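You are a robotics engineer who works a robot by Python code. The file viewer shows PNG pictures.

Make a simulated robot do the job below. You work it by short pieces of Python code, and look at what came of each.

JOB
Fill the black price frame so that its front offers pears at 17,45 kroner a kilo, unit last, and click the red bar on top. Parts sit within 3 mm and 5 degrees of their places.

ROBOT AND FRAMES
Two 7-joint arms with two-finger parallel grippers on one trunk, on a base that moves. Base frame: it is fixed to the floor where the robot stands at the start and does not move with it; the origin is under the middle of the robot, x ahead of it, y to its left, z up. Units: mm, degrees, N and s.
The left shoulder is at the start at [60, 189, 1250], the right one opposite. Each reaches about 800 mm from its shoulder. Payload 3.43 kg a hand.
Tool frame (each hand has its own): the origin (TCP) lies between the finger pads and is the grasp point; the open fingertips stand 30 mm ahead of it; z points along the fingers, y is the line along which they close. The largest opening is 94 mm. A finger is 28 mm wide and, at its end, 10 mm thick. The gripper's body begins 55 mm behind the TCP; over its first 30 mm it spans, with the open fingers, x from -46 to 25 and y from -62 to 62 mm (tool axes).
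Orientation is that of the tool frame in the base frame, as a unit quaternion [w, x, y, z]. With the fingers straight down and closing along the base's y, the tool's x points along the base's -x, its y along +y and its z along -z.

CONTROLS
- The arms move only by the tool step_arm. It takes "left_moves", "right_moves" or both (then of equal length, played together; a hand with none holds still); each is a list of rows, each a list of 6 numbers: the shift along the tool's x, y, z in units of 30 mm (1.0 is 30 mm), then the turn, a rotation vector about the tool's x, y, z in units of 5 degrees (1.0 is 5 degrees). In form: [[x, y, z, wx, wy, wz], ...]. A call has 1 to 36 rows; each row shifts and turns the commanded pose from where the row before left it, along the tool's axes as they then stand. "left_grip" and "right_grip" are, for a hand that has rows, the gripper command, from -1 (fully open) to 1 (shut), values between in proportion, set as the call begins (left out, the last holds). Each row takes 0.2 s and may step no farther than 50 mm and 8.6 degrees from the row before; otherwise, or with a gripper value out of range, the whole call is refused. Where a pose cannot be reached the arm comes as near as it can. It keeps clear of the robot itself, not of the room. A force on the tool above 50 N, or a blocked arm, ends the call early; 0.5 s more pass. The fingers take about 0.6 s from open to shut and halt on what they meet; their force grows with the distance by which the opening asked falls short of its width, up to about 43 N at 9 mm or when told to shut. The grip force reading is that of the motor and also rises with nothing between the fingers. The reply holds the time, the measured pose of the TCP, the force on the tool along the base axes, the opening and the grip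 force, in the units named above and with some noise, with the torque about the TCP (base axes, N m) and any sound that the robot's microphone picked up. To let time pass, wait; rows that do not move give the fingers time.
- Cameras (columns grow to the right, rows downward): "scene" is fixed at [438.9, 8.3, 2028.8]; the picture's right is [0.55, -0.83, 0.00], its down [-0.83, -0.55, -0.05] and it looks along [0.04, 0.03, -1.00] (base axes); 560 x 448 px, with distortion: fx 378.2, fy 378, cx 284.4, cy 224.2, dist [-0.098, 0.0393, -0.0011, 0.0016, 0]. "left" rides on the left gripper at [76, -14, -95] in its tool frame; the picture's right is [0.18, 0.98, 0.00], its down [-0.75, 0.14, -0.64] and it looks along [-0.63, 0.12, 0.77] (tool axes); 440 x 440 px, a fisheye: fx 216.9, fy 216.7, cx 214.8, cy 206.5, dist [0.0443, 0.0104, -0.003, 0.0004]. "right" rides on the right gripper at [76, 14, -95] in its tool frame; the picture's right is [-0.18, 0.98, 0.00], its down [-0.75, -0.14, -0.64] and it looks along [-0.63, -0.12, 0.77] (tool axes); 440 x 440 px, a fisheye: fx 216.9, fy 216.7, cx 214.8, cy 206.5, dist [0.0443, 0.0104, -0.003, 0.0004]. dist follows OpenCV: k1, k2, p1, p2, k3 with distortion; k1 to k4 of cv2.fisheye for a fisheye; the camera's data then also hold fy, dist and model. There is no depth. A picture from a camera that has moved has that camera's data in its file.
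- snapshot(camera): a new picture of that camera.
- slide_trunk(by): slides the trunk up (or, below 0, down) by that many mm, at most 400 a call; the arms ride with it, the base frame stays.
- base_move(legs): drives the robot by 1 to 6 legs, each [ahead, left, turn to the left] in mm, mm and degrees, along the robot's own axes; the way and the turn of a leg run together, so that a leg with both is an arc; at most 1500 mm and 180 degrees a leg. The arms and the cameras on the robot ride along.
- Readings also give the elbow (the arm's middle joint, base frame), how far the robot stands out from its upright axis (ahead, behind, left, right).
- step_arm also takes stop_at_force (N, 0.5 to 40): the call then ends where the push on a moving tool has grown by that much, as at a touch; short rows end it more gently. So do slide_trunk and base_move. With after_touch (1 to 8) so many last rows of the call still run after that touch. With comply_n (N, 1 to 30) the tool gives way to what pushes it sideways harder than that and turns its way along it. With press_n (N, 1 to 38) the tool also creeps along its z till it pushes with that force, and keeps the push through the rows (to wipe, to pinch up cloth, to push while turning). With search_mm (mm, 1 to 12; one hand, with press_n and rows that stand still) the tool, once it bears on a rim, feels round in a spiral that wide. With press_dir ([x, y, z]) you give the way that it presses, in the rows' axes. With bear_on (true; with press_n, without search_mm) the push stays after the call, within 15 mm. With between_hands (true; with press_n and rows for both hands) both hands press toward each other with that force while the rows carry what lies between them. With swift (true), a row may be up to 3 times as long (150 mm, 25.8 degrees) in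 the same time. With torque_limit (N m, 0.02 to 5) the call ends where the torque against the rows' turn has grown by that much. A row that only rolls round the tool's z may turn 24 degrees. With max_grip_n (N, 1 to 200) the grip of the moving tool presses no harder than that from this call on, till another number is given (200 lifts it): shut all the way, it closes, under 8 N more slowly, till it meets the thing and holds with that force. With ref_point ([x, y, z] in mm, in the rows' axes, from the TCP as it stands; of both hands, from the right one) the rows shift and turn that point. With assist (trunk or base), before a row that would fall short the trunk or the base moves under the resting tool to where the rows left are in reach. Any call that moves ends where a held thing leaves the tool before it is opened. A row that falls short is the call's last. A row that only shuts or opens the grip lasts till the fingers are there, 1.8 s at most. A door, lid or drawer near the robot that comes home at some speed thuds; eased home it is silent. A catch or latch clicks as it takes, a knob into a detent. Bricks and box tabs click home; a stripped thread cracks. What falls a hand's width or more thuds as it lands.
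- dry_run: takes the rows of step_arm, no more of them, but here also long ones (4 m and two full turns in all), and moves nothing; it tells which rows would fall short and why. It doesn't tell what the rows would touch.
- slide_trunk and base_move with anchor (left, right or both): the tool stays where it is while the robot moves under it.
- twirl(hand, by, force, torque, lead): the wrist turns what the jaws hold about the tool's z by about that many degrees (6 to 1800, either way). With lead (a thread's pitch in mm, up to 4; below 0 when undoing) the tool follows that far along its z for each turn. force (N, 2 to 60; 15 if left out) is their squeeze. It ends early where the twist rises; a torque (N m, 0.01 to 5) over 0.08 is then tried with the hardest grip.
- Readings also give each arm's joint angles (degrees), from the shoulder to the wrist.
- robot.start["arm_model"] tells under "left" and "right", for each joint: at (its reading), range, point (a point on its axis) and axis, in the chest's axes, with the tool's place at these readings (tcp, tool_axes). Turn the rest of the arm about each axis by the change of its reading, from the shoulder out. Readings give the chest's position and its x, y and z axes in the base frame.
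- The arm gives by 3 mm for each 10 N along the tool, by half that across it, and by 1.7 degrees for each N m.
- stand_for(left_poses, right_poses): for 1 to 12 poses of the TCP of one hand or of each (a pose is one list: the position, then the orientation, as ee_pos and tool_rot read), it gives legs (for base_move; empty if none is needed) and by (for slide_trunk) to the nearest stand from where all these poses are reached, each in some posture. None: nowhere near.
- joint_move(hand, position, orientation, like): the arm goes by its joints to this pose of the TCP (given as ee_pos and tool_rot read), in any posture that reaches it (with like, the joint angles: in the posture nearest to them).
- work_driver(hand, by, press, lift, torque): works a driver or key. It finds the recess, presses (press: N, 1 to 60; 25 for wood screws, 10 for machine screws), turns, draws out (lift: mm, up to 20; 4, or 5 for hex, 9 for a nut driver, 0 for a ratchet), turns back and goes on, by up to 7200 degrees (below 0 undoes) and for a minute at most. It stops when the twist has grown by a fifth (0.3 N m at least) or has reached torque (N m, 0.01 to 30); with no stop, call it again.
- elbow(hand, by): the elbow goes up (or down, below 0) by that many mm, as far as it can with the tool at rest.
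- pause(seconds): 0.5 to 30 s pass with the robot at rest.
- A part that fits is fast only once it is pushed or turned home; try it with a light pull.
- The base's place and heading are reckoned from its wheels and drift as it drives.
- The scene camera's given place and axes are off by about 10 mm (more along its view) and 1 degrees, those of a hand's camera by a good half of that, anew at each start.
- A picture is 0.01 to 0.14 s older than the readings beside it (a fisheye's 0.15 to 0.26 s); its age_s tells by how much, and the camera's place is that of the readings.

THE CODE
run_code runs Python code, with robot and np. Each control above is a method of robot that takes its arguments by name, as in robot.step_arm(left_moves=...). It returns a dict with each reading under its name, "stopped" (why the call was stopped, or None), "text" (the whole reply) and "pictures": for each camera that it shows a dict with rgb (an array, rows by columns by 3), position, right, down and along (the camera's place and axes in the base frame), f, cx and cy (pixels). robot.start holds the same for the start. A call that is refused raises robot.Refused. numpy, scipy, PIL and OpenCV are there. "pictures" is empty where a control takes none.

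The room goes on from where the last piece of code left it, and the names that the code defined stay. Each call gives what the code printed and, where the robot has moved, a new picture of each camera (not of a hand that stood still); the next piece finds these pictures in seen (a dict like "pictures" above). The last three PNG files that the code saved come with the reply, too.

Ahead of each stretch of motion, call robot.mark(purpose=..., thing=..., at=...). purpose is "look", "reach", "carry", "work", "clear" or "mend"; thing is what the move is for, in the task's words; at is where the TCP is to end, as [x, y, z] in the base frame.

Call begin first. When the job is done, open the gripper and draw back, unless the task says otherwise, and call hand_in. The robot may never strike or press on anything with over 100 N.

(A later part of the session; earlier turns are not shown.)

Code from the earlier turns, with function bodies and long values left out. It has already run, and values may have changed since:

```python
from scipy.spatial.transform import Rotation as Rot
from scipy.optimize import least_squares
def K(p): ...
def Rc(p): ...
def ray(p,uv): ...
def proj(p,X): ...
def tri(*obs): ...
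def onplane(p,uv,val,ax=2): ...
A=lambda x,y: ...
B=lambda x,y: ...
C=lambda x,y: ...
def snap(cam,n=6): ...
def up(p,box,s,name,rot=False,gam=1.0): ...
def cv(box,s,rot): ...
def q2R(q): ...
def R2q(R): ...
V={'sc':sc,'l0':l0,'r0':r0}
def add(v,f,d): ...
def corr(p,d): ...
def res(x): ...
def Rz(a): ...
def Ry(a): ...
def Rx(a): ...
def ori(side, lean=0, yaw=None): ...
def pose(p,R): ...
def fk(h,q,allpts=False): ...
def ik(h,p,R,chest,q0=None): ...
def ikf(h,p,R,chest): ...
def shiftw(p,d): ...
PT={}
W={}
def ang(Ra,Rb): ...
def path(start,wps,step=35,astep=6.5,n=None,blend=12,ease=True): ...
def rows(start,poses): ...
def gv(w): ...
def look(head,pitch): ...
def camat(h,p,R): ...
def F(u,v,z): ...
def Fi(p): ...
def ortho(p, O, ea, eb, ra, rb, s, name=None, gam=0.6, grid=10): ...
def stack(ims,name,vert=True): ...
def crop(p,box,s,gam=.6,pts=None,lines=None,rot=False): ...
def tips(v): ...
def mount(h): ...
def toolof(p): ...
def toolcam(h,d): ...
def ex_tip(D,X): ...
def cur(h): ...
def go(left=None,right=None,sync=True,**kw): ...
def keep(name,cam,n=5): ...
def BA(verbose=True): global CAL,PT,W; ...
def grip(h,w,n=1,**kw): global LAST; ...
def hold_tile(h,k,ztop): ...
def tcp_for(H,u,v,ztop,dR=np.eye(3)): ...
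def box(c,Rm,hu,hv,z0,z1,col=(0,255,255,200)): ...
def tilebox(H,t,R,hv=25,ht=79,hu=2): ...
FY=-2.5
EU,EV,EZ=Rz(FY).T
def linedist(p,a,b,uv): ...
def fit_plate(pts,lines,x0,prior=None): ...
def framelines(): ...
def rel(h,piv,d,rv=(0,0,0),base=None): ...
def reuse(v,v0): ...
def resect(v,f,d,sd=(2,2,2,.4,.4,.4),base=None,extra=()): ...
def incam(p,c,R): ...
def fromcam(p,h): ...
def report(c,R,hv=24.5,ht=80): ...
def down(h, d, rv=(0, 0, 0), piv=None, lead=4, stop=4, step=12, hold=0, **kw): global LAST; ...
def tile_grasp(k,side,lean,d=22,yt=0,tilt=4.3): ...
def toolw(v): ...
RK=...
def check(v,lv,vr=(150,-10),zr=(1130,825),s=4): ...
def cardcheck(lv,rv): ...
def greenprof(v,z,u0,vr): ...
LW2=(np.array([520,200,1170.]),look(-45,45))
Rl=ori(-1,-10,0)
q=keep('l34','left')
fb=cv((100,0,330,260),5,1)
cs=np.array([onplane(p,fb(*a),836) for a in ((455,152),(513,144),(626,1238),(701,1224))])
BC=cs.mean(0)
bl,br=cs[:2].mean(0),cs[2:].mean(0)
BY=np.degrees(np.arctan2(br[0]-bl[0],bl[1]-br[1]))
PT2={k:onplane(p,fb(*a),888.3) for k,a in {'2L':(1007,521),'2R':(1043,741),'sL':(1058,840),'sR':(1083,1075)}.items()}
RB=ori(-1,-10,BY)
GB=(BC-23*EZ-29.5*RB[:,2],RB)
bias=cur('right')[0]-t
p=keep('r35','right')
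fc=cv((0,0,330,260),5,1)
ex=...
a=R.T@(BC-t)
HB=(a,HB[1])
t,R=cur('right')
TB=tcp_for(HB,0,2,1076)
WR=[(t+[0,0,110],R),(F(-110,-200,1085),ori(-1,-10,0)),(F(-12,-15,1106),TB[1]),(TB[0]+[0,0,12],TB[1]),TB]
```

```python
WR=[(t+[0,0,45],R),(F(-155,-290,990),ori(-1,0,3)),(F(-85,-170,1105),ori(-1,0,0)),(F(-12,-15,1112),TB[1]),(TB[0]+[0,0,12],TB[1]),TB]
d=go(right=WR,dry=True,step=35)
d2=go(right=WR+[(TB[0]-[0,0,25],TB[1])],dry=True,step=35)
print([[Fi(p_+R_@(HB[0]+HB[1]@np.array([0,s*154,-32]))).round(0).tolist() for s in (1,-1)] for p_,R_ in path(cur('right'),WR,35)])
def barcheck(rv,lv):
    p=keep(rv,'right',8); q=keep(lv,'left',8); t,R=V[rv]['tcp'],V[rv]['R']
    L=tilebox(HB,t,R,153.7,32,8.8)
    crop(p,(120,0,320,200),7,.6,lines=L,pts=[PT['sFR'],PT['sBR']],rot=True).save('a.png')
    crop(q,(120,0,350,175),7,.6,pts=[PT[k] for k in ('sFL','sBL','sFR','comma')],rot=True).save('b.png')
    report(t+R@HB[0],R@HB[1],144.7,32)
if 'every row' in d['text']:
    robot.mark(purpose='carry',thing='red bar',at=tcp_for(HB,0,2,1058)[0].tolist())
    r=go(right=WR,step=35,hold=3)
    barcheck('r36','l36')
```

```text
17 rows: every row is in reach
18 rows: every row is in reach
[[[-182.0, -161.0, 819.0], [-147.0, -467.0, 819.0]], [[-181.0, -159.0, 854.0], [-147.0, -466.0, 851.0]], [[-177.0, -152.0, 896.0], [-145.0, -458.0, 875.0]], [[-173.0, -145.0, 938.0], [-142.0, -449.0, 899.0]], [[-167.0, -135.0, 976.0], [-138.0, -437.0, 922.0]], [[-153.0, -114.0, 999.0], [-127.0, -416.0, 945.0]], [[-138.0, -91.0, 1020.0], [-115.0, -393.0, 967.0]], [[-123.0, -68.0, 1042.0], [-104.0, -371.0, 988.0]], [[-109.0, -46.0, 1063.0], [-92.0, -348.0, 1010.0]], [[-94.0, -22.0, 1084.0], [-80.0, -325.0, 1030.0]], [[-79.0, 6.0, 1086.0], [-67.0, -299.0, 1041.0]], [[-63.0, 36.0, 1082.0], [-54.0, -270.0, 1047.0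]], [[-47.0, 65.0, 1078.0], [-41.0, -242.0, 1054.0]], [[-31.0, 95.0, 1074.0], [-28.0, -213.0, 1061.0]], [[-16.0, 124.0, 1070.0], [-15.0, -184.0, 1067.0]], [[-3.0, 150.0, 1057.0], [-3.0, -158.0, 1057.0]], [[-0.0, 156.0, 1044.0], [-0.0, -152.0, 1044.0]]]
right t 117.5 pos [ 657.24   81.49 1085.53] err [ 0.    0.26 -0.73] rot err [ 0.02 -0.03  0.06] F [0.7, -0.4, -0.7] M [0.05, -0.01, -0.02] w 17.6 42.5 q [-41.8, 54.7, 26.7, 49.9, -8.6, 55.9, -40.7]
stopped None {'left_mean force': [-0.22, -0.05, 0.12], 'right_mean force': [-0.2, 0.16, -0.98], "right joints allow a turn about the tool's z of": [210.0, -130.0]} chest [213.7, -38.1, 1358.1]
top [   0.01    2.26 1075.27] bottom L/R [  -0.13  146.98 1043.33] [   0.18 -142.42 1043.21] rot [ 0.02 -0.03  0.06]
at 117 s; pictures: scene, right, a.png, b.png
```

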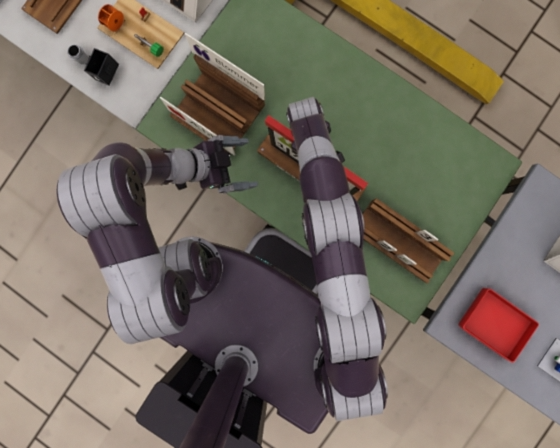

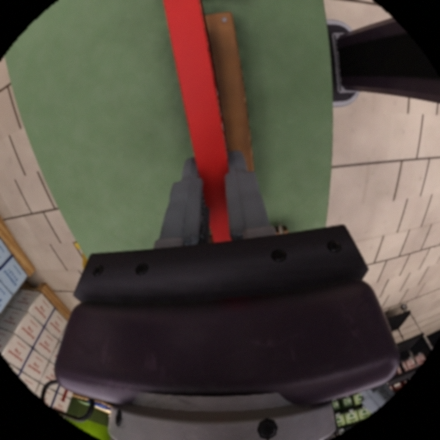

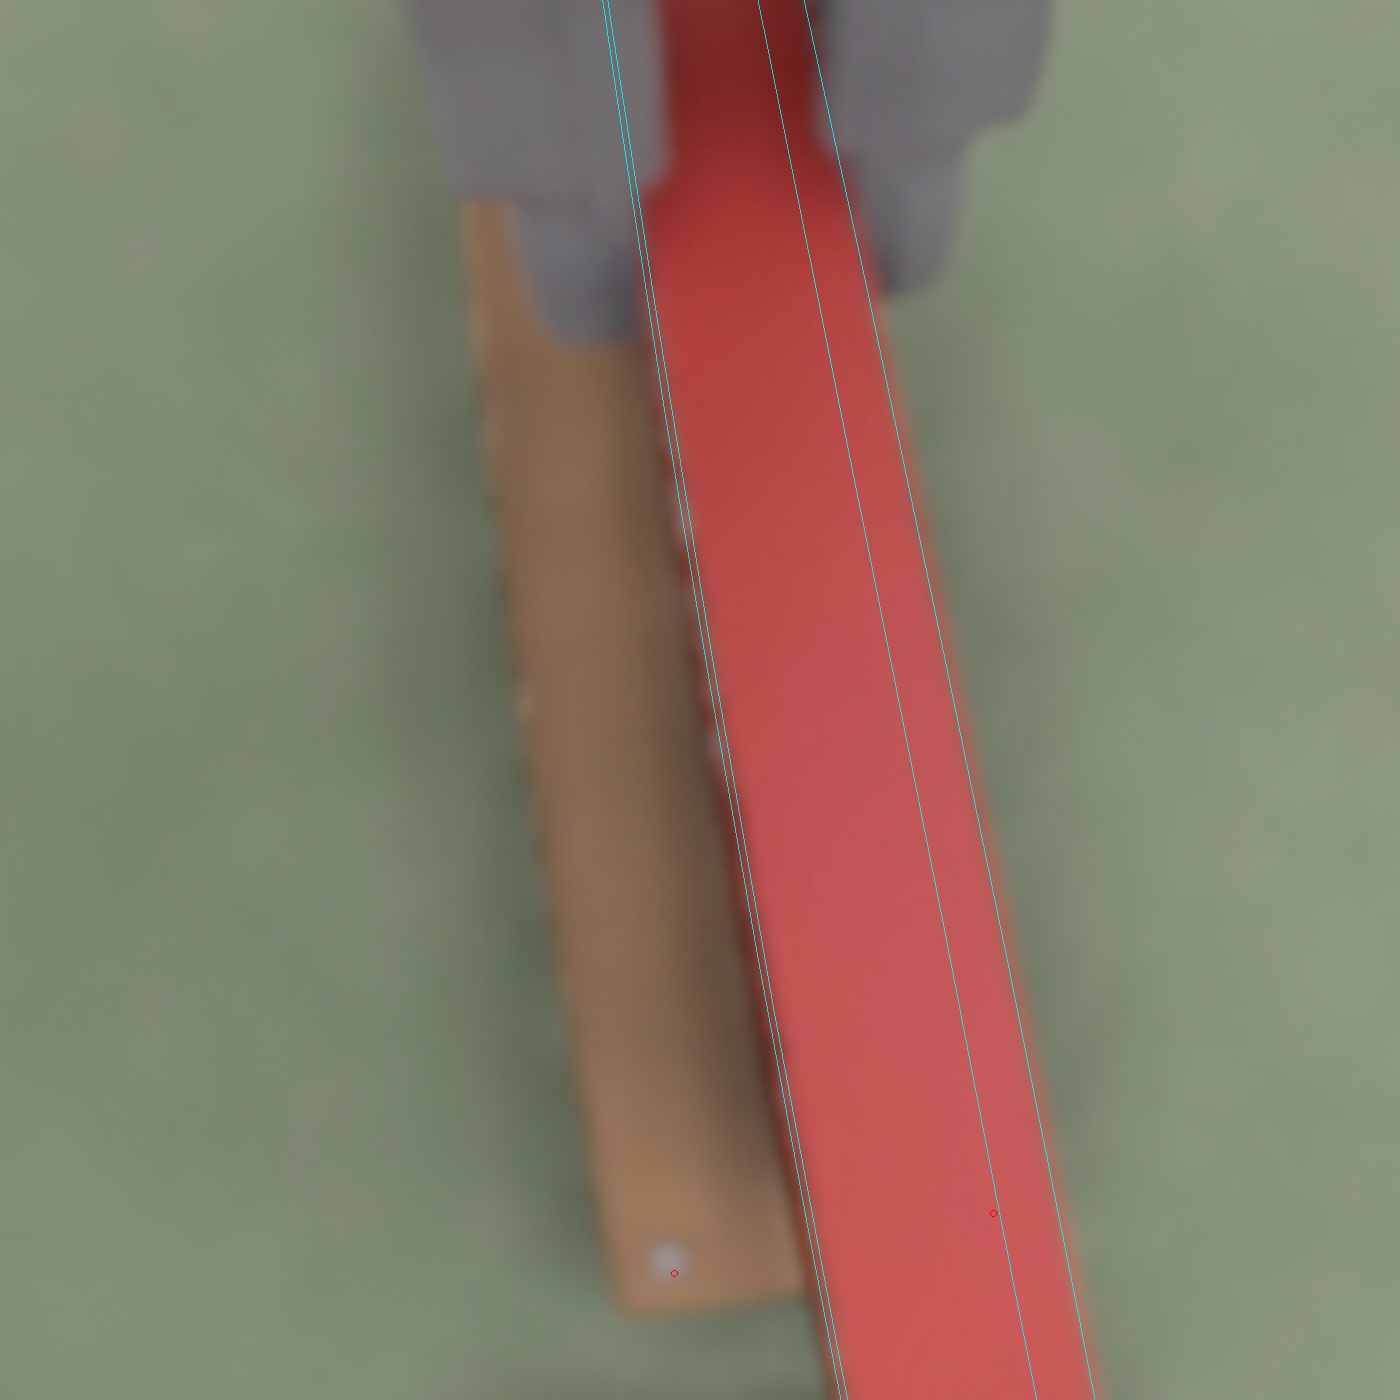

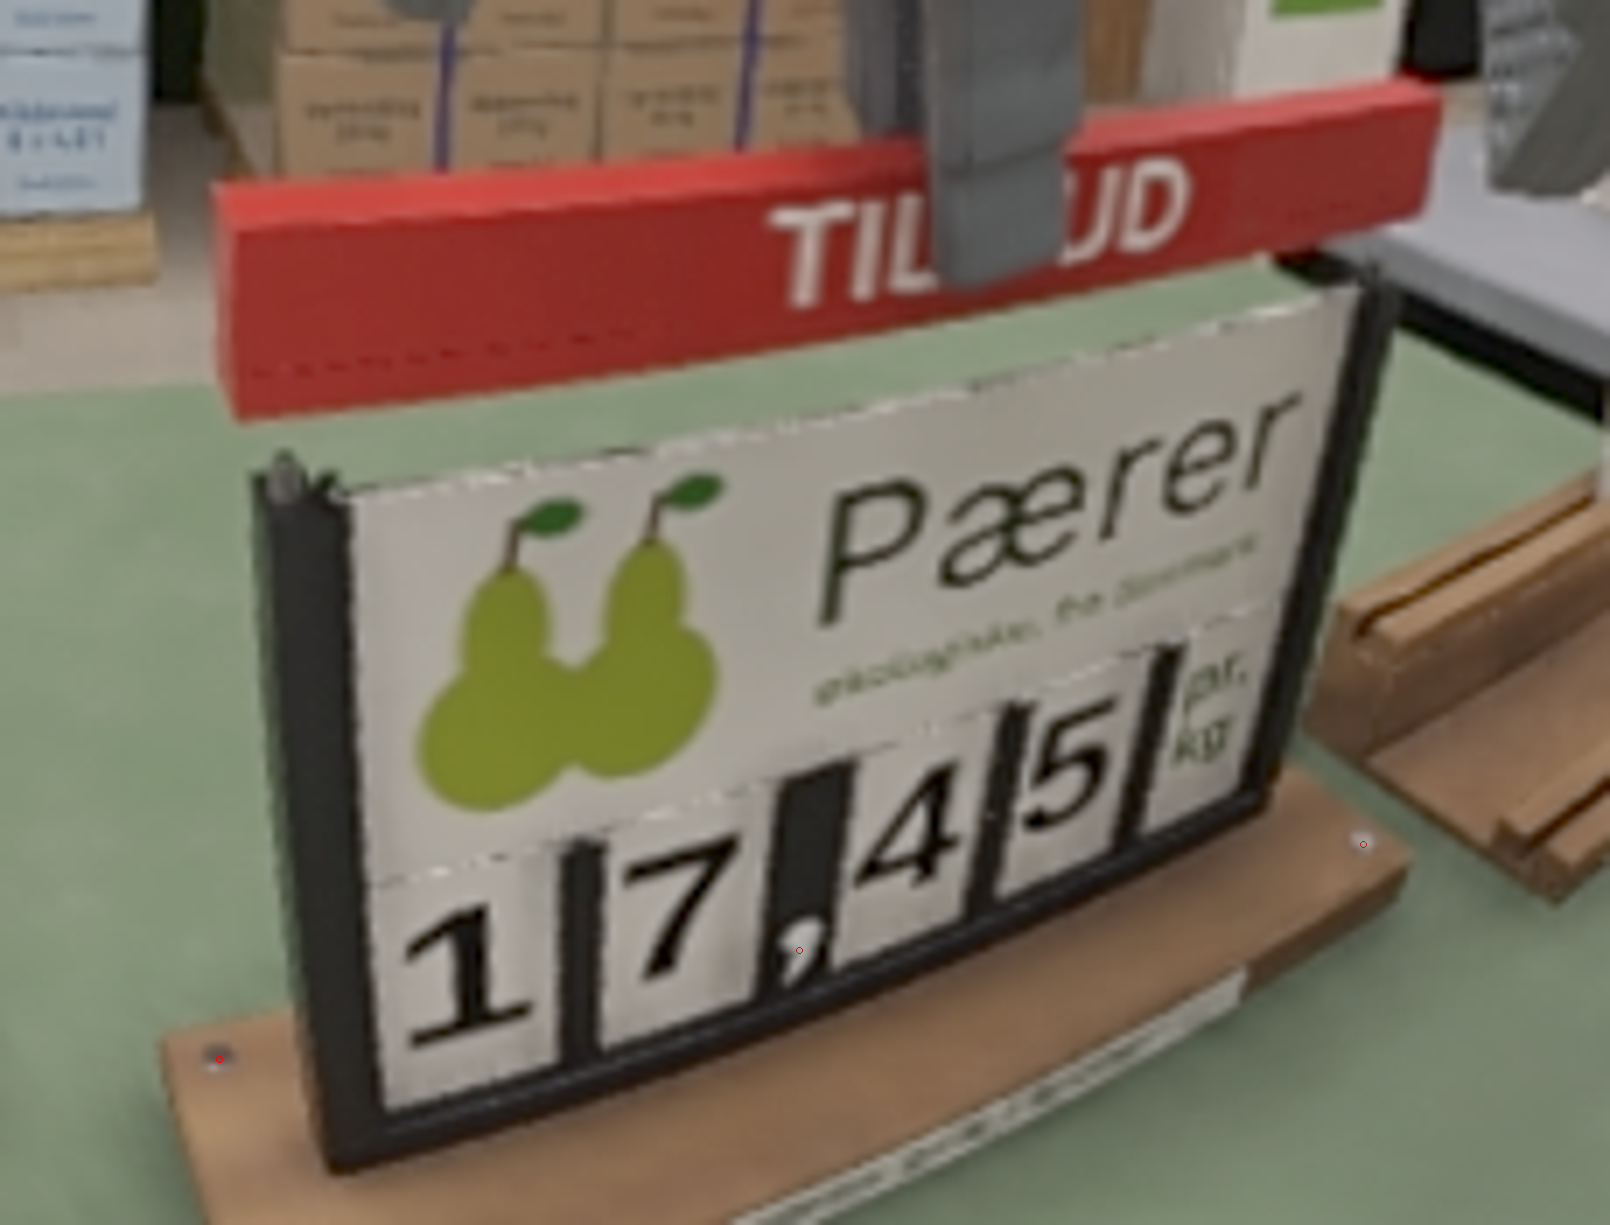

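```python
f7=cv((120,0,350,175),7,1)
PT['pLbo']=F(7.6,149.4,1021); PT['fFL']=F(-7.6,149.4,828); PT['fFR']=F(-7.6,-149.4,828)
q=resect('l36',f7,{'pinL':(283,457),'pLbo':(251,474),'pinR':(1375,256),'sBL':(217,1056),'sFR':(1361,840),'fFL':(335,1176),'fFR':(1271,812),'comma':(798,947)})
def barfit(v,f,d,x0,sd):
    def fn(x):
        R=Rz(FY)@Rot.from_rotvec(np.radians(x[3:6])).as_matrix(); c=F(*x[:3]); r=[]
        for a,uv in d.items(): r+=list((proj(W[v],c+R@(np.array(a)*x[6:]))-f(*uv))/.35)
        return np.r_[r,(x-x0)/sd]
    o=least_squares(fn,x0); print('fit',o.x,'\nsd',np.sqrt(np.diag(np.linalg.inv(o.jac.T@o.jac))),'\nres',o.fun.round(1)); x=o.x
    R=Rz(FY)@Rot.from_rotvec(np.radians(x[3:6])).as_matrix(); report(F(*x[:3]),R,144.7,x[8]); return x,R
D36={(1,1,0):(214,184),(-1,1,0):(232,229),(-1,1,-1):(238,424),(1,1,-1):(219,372),(-1,-1,0):(1443,95),(1,-1,0):(1408,77),(-1,-1,-1):(1421,217)}
x,Rb=barfit('l36',f7,D36,np.array([0.5,0,1077,0,0,0,9.1,153.8,32]),np.array([.8,3,2,.5,.4,.2,.4,.6,2]))
crop(q,(120,60,350,175),7,.6,lines=box(F(*x[:3]),Rb,x[6],x[7],-x[8],0)+[l for s in (1,-1) for l in box(F(0,s*144.3,0),Rz(FY),7.6,5.1,828,1021,(255,255,0,160))],pts=[PT['pinL'],PT['pinR']],rot=True).save('b.png')
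resect('r36',cv((120,0,320,200),7,1),{'sFR':(668,1262)},sd=(1.5,1.5,1.5,.2,.2,.2))
t,R=toolw('r36'); report(t+R@HB[0],R@HB[1],144.7,32)
s=keep('sc36','scene',8); W['sc36']=reuse('sc36','sc')
stack([ortho(W['sc'],F(0,0,1030),EV,EU,(180,-180),(25,-25),4.5,None,.7),ortho(W['sc36'],F(0,0,x[2]),EV,EU,(180,-180),(25,-25),4.5,None,.7)],'a.png')
```

```text
l36 resect [-1.57 -0.2  -0.84  0.05  0.08  0.1 ] world shift [-1.6  -0.8   0.07] res [-0.2  0.3  0.  -0.6 -0.1  0.8 -0.4  0.1 -0.1 -0.2  0.4 -0.2  0.6 -0.1  0.   0.1]
fit [   0.55    0.51 1077.73    0.09   -0.25   -0.01    8.53  153.82   35.73] 
sd [0.66 0.54 0.39 0.12 0.37 0.17 0.25 0.46 0.43] 
res [-0.8 -1.  -0.3  0.7  0.9  0.6  0.3 -0.6 -2.1  0.1  3.2 -0.2 -1.   0.3  0.1  0.2  0.4  0.2 -0.6 -0.1 -1.4  0.   1.9]
top [   0.55    0.51 1077.73] bottom L/R [   0.74  145.27 1042.23] [   0.67 -144.13 1041.77] rot [ 0.09 -0.25 -0.01]
r36 resect [-0.75 -0.91 -0.98  0.17 -0.05 -0.07] world shift [ 0.51 -1.39  0.41] res [-0.  -0.1]
top [   0.61    0.5  1075.53] bottom L/R [   0.42  145.11 1043.12] [   0.88 -144.29 1043.93] rot [-0.16 -0.08  0.09]
at 117 s; pictures: b.png, a.png
```

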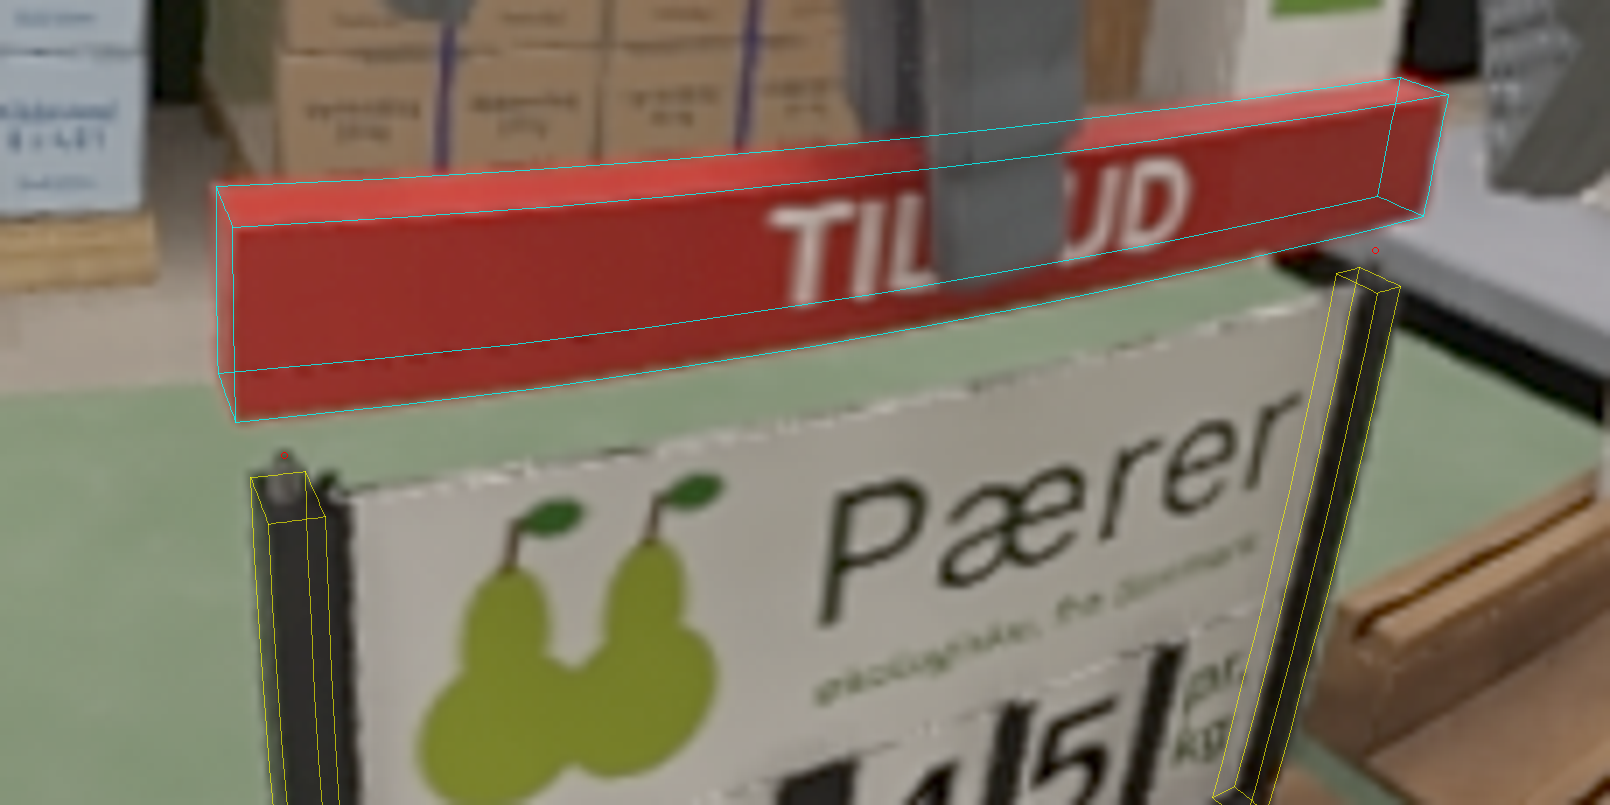

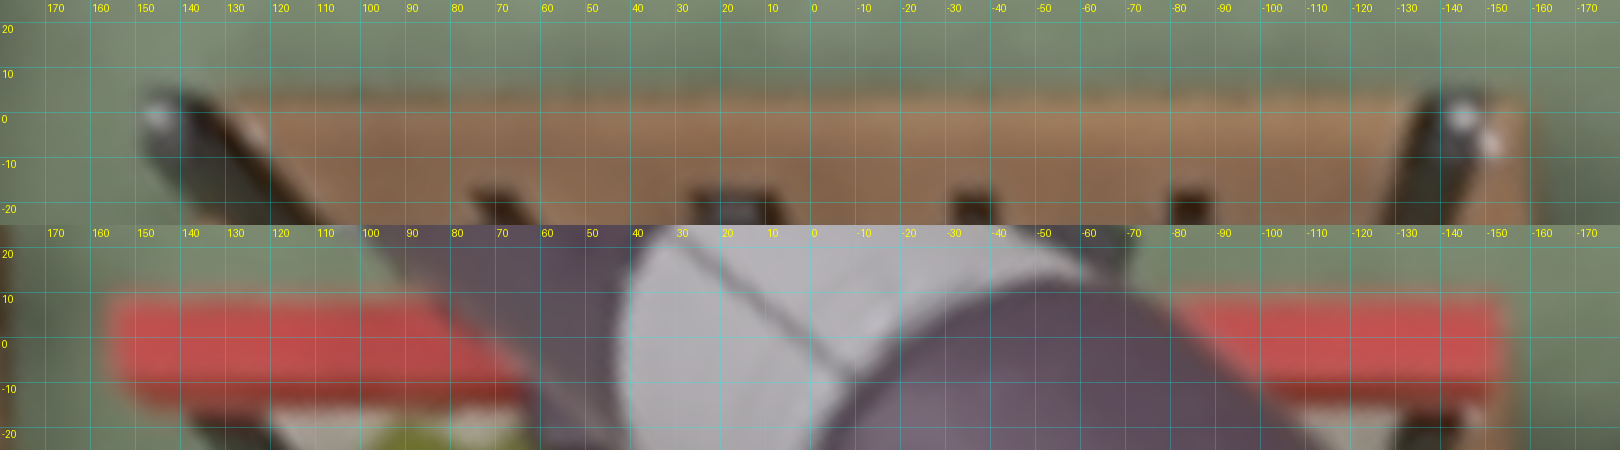

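```python
robot.mark(purpose='work',thing='red bar',at=tcp_for(HB,-0.7,1.6,1047)[0].tolist())
r=down('right',[-0.7,-0.6,-32],lead=6,stop=5,step=7)
print([l for l in r['text'].split('\n') if 'sound' in l or 'click' in l])
q=keep('l37','left',8); W['l37']=reuse('l37','l36'); t,R=cur('right'); report(t+R@HB[0],R@HB[1],144.7,33.3)
dz=t[2]-V['r36']['tcp'][2]; print('bottom',1042+dz)
stack([crop(W['l37'],(120,60,350,175),7,.6,rot=True),crop(W['l37'],(120,60,350,175),7,.6,lines=box(F(-.2,0,1077.7+dz),Rz(FY),8.5,153.8,-35.7,0),rot=True)],'b.png')
```

```text
t 119.2 moved [ -0.83  -1.23 -19.69] err [-0.13 -0.63 12.31] tcp [  -0.84    8.97 1065.84] F [-2.5, 2.1, -2.8] M [0.01, -0.09, -0.01] w 17.6 stopped stopped in row 5 (right hand): the force on the tool changed by as much as was asked; the commanded pose now lies on the row's line, as far along as the tool got {'heard': 'snap', 'stopped in row 5 (right hand)': "the force on the tool changed by as much as was asked; the commanded pose now lies on the row's line, as far along as the tool got"}
[]
top [  -0.8     1.01 1055.59] bottom L/R [  -1.02  145.66 1022.07] [  -0.42 -143.74 1022.51] rot [-0.09 -0.13  0.12]
bottom 1022.3121239645222
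at 119 s; pictures: scene, right, b.png
```

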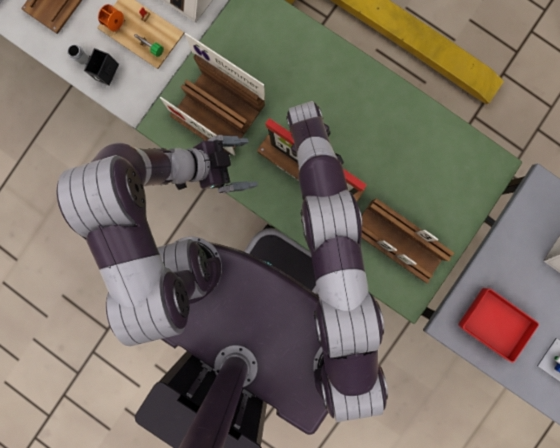

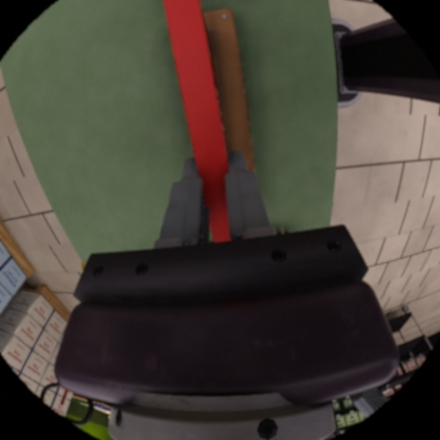

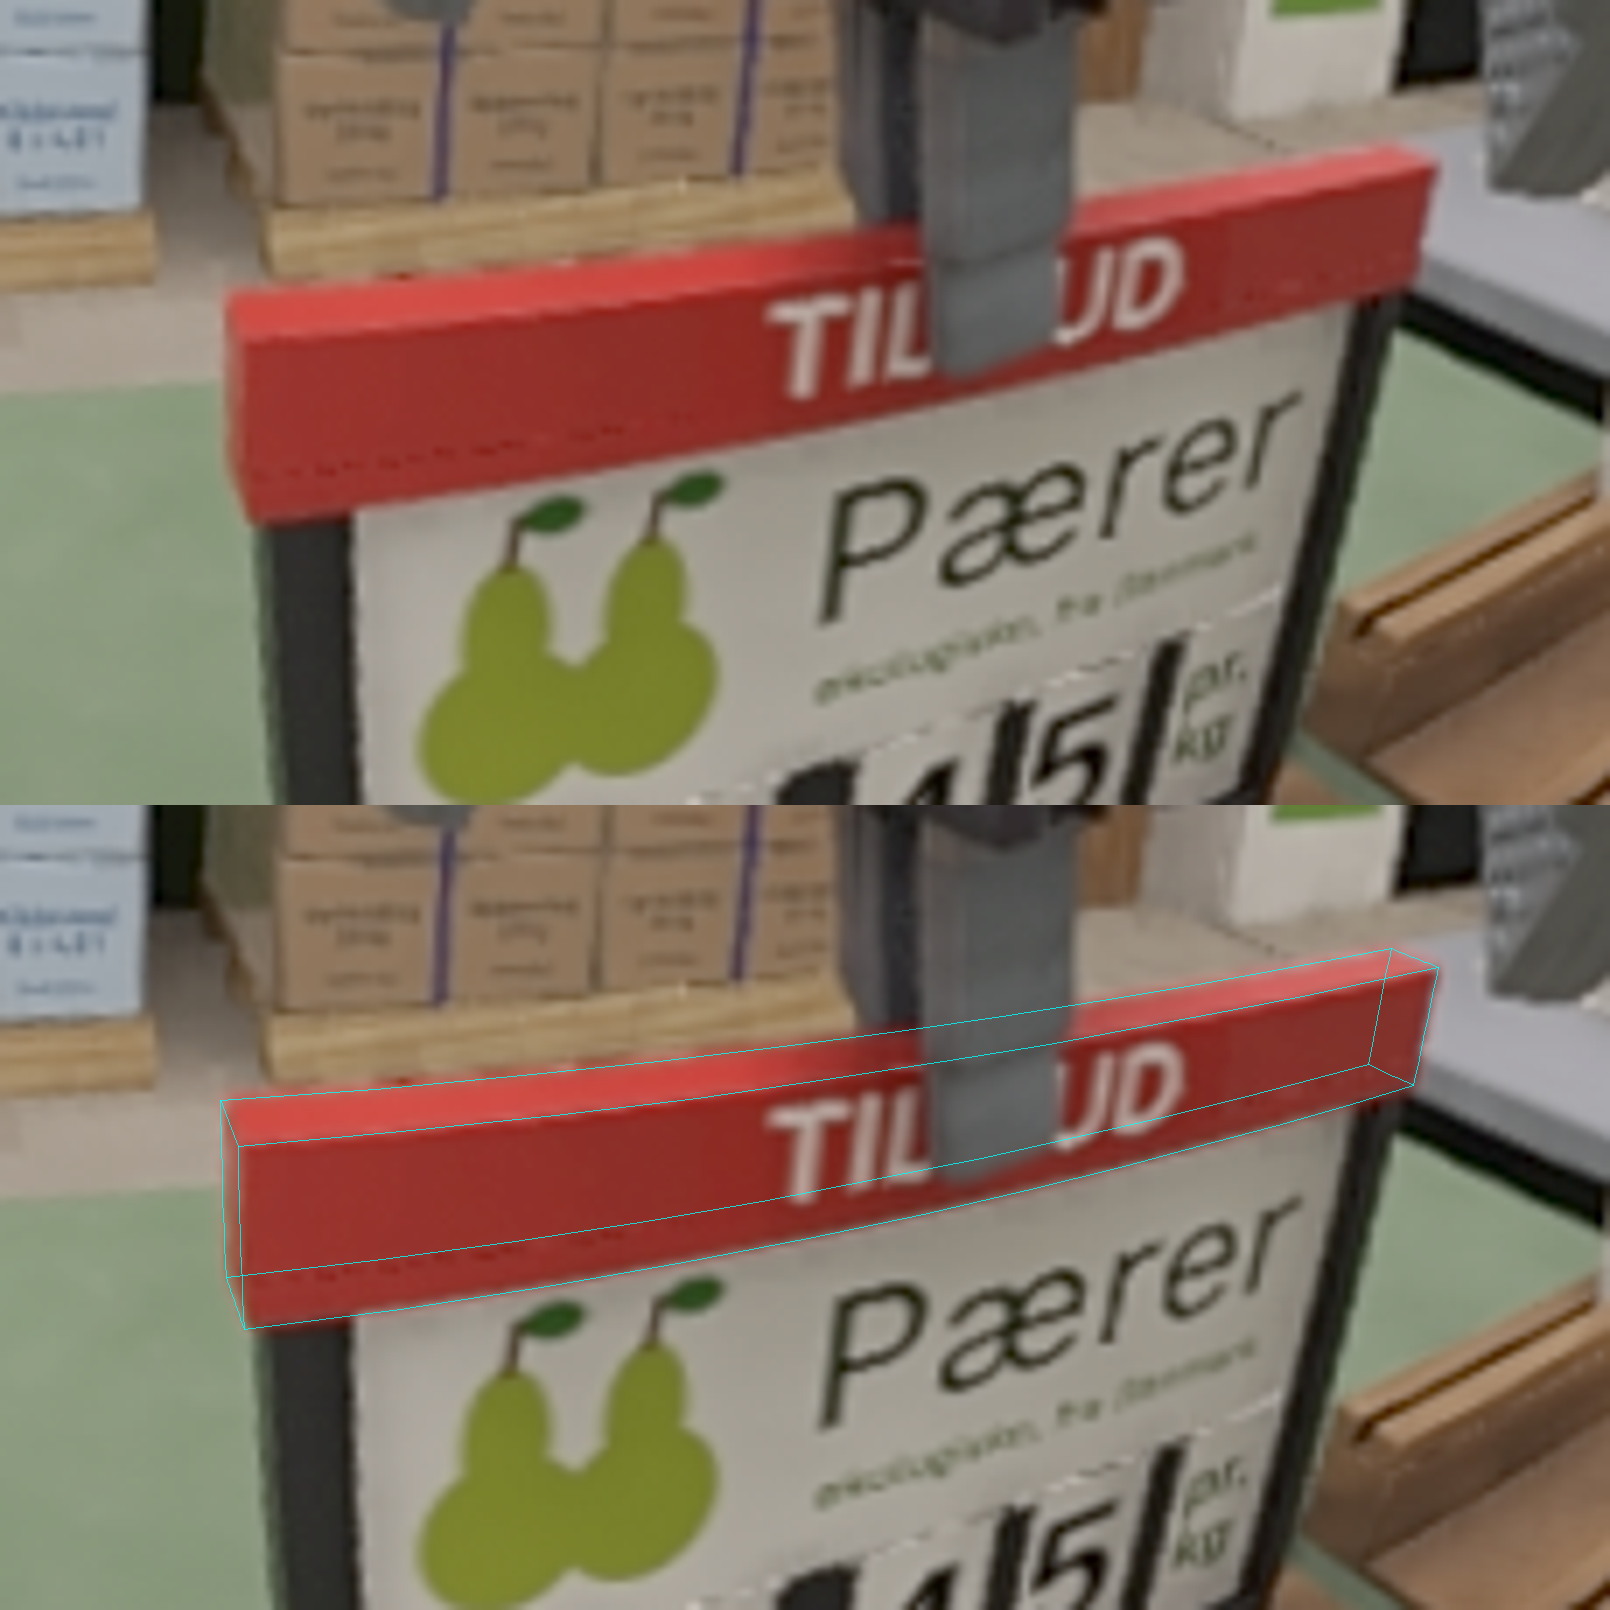

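```python
print([l for l in r['text'].split('\n') if 'heard' in l])
r=down('right',[-0.3,0.3,-7.5],lead=0,stop=24,step=2.5,hold=2)
q=keep('l38','left',8); W['l38']=reuse('l38','l36')
crop(W['l38'],(120,60,350,175),7,.6,lines=box(F(-.2,0,1056.7),Rz(FY),8.5,153.8,-35.7,0),rot=True).save('b.png')
```

```text
['heard: snap']
t 120.4 moved [-0.02  0.06 -0.01] err [ 0.28 -0.24  7.49] tcp [  -0.86    9.02 1065.83] F [2.7, -2.1, 15.6] M [-0.17, 0.07, -0.01] w 17.6 stopped None {'left_mean force': [0.39, -0.16, -0.04], 'right_mean force': [1.85, -2.34, 15.43]}
at 120 s; pictures: scene, b.png
```

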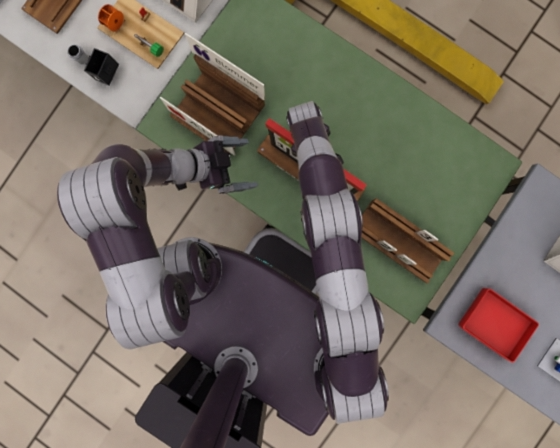

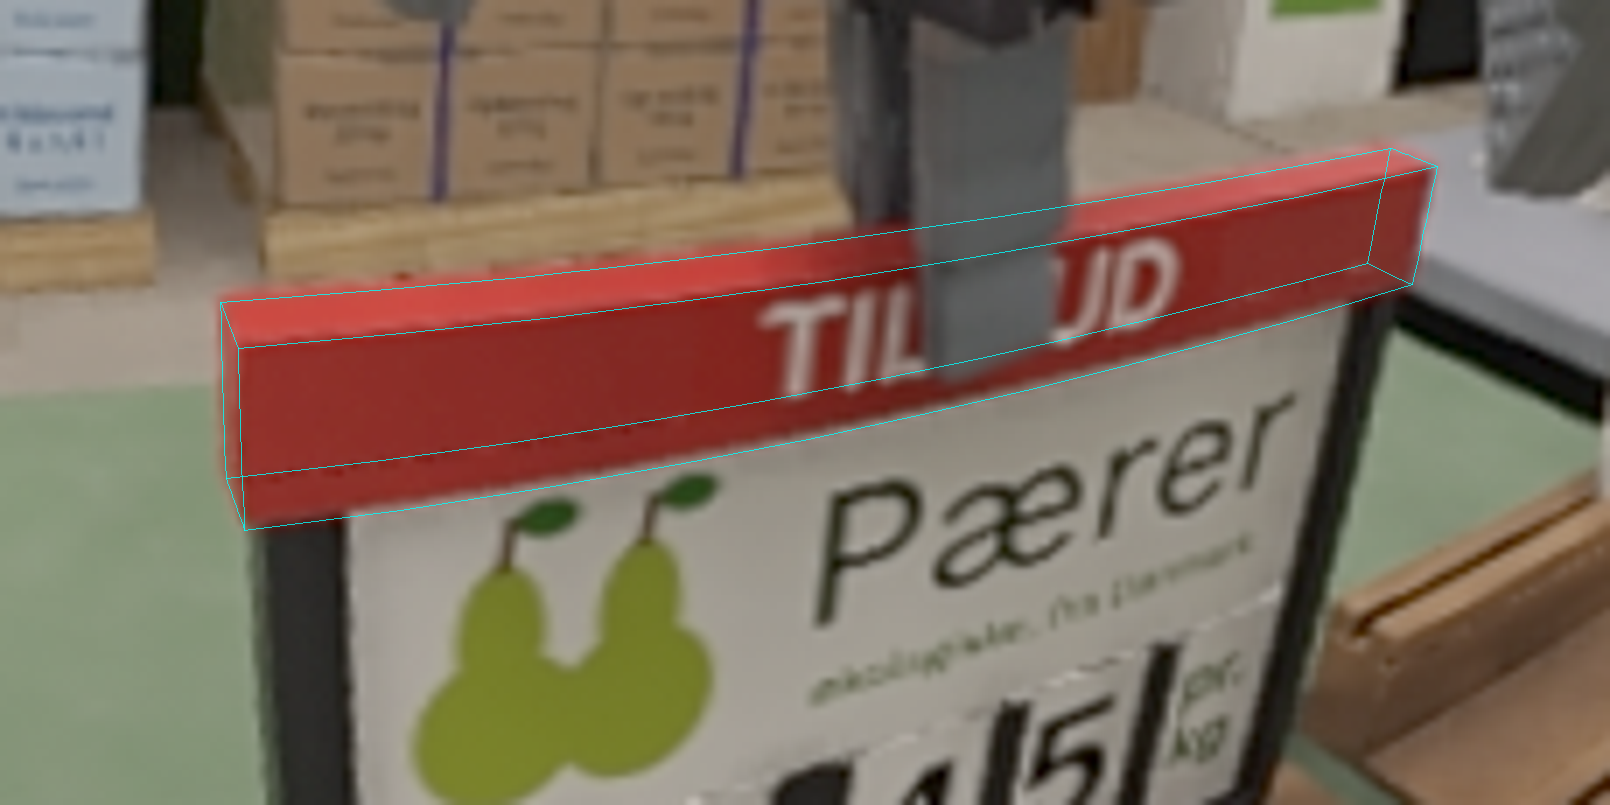

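```python
r=down('right',[0,0,8.7],lead=0,stop=0,step=3,hold=2)
```

```text
t 121.5 moved [ 0.04 -0.05  0.01] err [ 0.04 -0.05 -8.69] tcp [  -0.82    8.97 1065.85] F [0.9, 0.2, -3.2] M [-0.03, -0.09, 0.02] w 17.6 stopped None {'left_mean force': [-0.38, 0.19, -0.03], 'right_mean force': [0.91, -0.28, -3.35]}
at 122 s; pictures: scene
```

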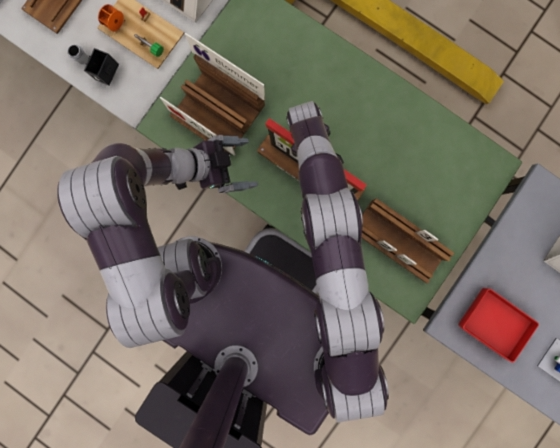

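```python
t,R=cur('right')
END=(F(-110,-190,1190),ori(-1,0))
robot.mark(purpose='clear',thing='red bar',at=END[0].tolist())
WR=[(t+Rz(FY)@np.array([-4,-6,55]),ori(-1,-3)),END]
d=go(right=WR,dry=True,step=30)
grip('right',94)
r=go(right=WR,step=30,hold=2)
q=keep('l39','left',8); s=keep('sc39','scene',8); p=keep('r39','right')
W['l39']=reuse('l39','l36')
ortho(W['l39'],F(-2,0,0),EV,EZ,(175,-175),(1075,815),4,'a.png',.7,grid=20)
crop(q,(120,0,350,175),6,.7,rot=True).save('b.png')
stack([crop(a,(130,10,480,320),2.5,.8) for a in (V['sc'],s)],'c.png',False)
```

```text
11 rows: every row is in reach
t 122.7 w 93.2 0.0 F [-0.1, -0.1, 0.7] M [0.02, 0.01, -0.02] None {'left_mean force': [-0.24, 0.06, -0.05], 'right_mean force': [0.57, -0.11, -1.73]}
right t 125.6 pos [ 540.37 -114.89 1190.52] err [ 1.76 -1.17  0.52] rot err [0.1  0.04 0.14] F [-0.4, 0.6, 0.1] M [-0.01, 0.02, 0.0] w 93.2 0.1 q [-23.2, 1.1, 39.3, 111.3, 0.2, 28.3, -64.8]
stopped None {'left_mean force': [-0.05, 0.03, -0.08], 'right_mean force': [-0.11, -0.36, 0.28], "right joints allow a turn about the tool's z of": [230.0, -100.0]} chest [213.5, -40.1, 1360.9]
at 126 s; pictures: scene, right, a.png, b.png, c.png
```

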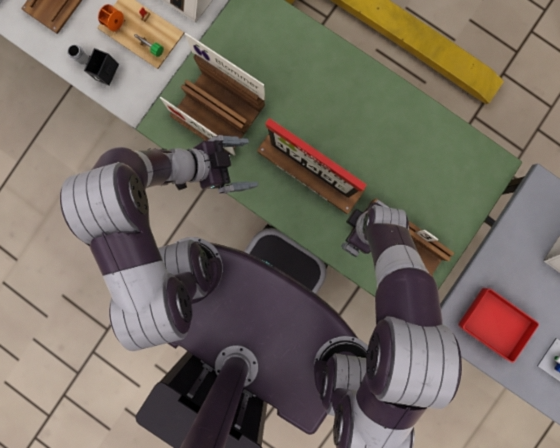

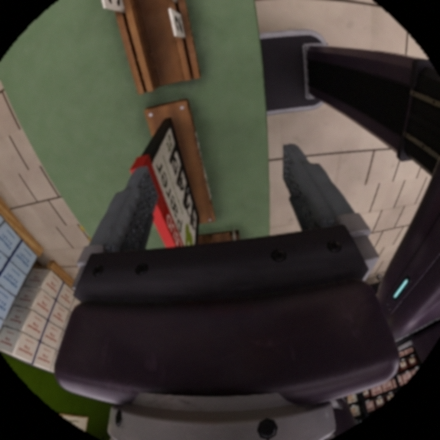

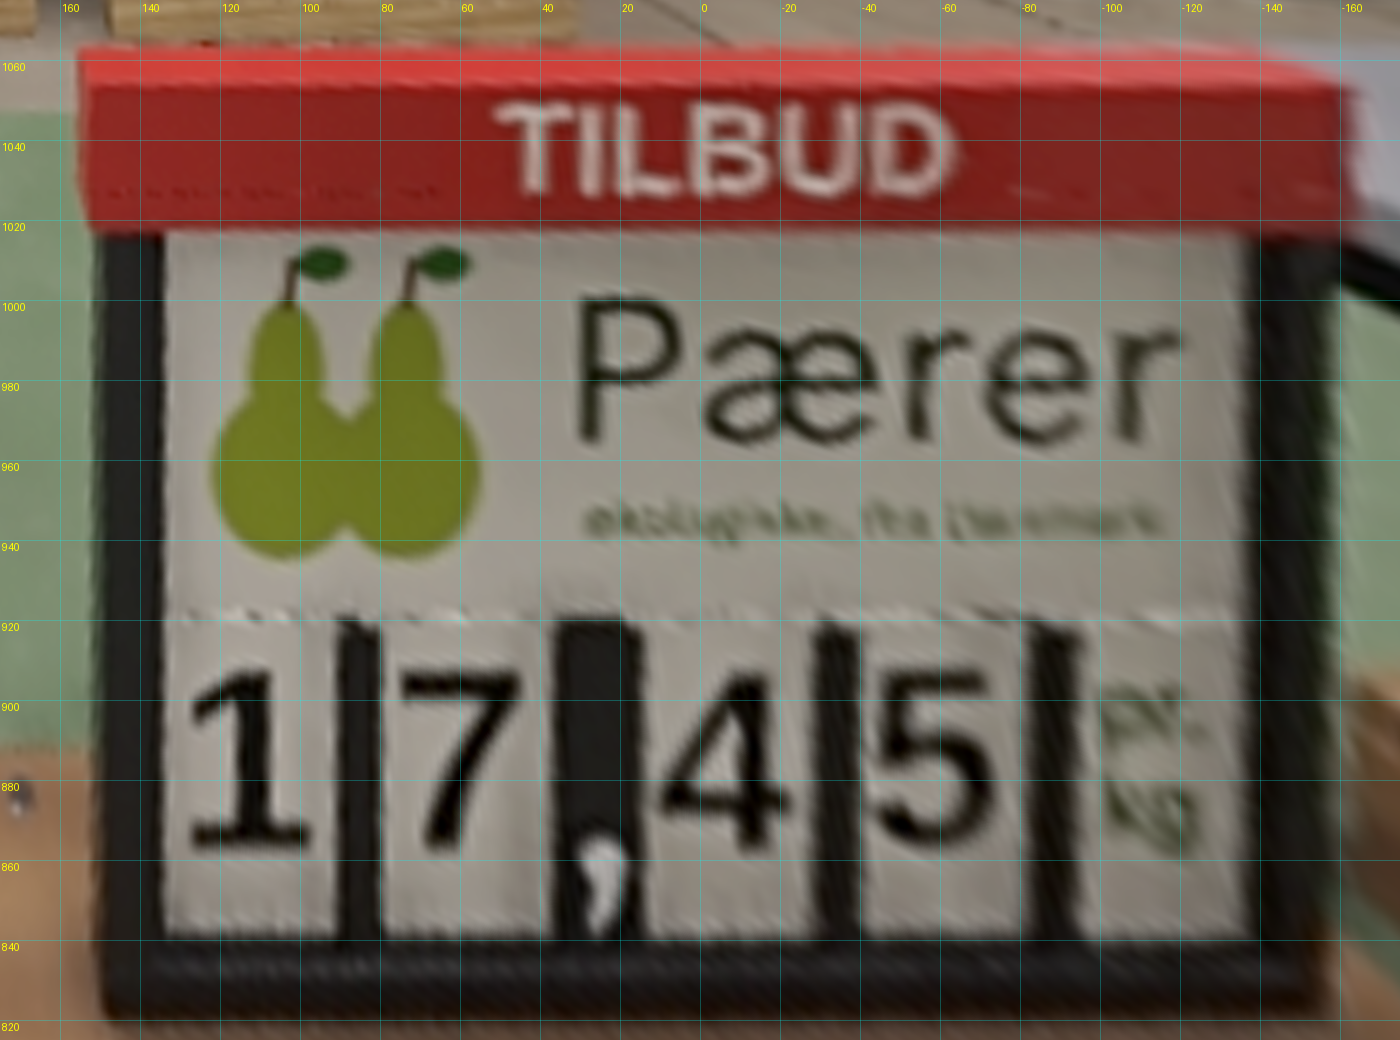

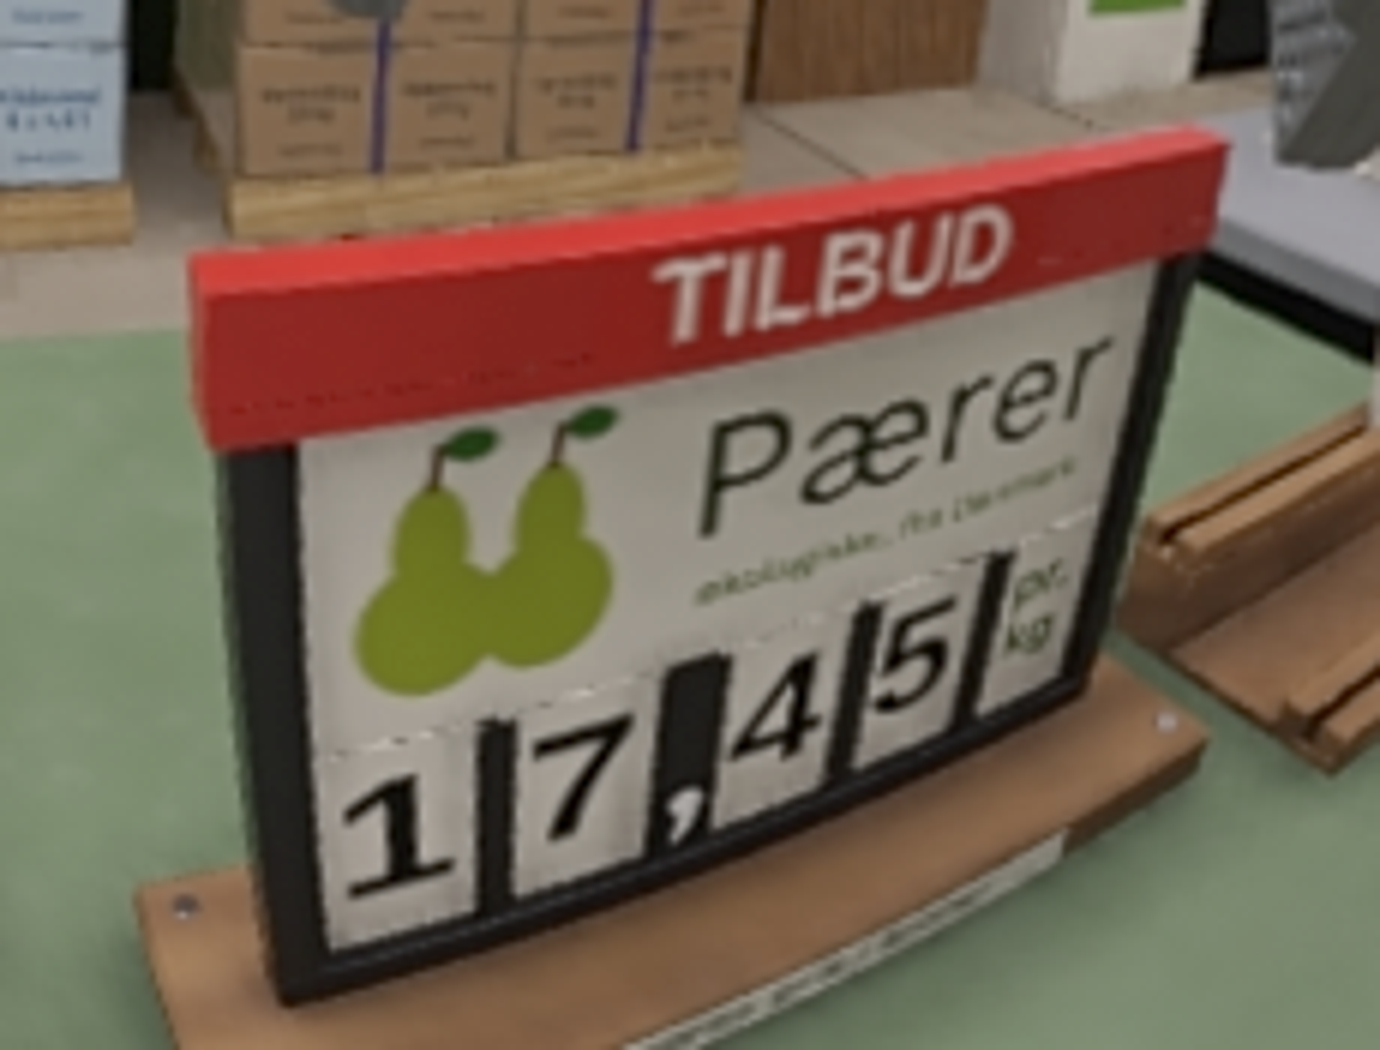

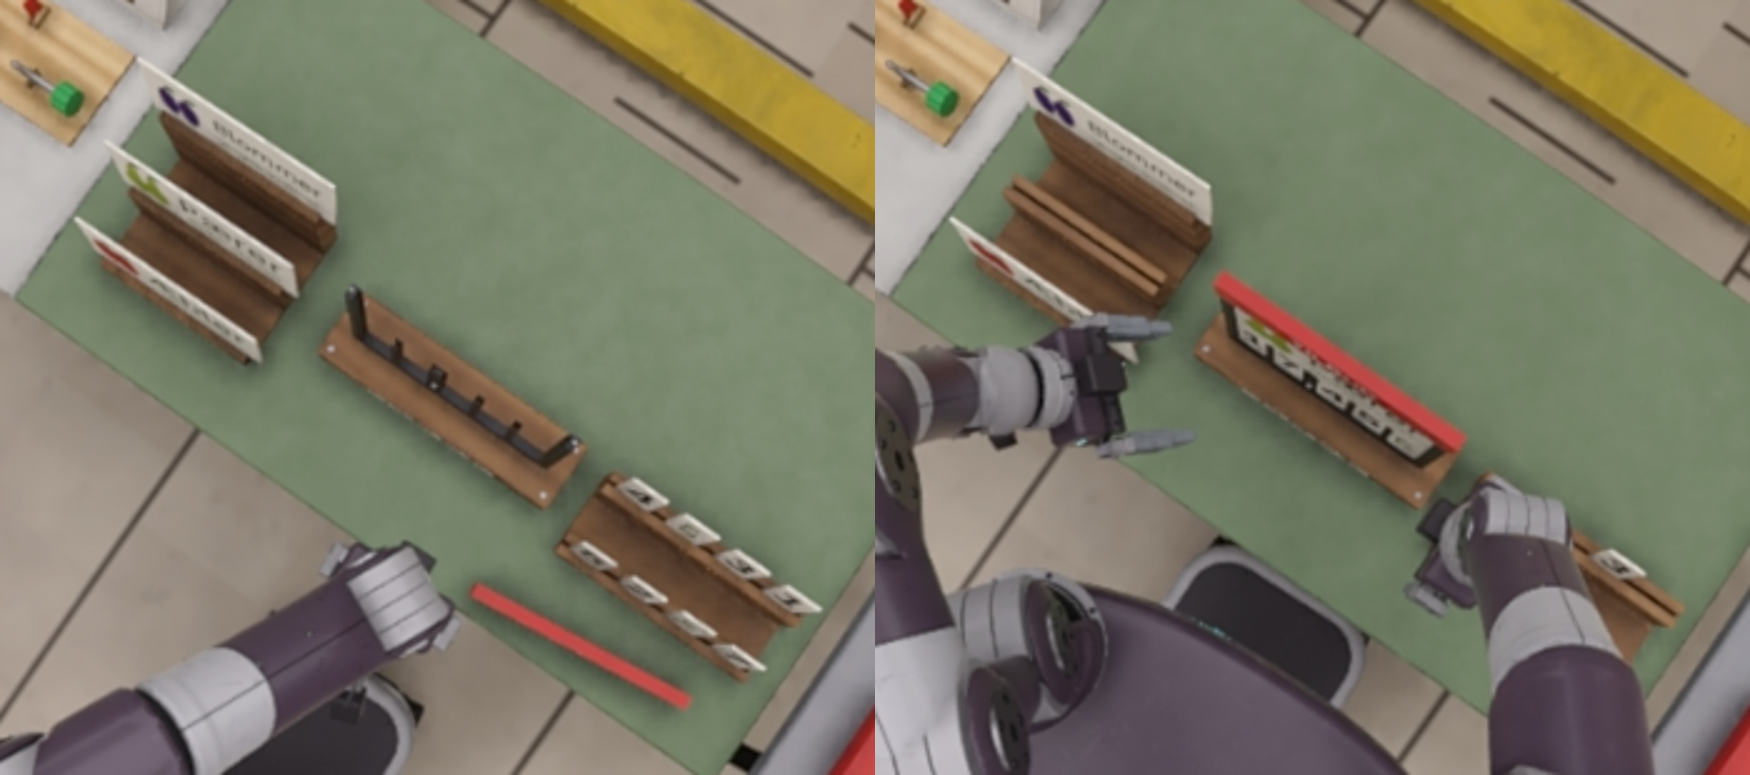

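Request:
hand_in()

```text
Handed in.
```

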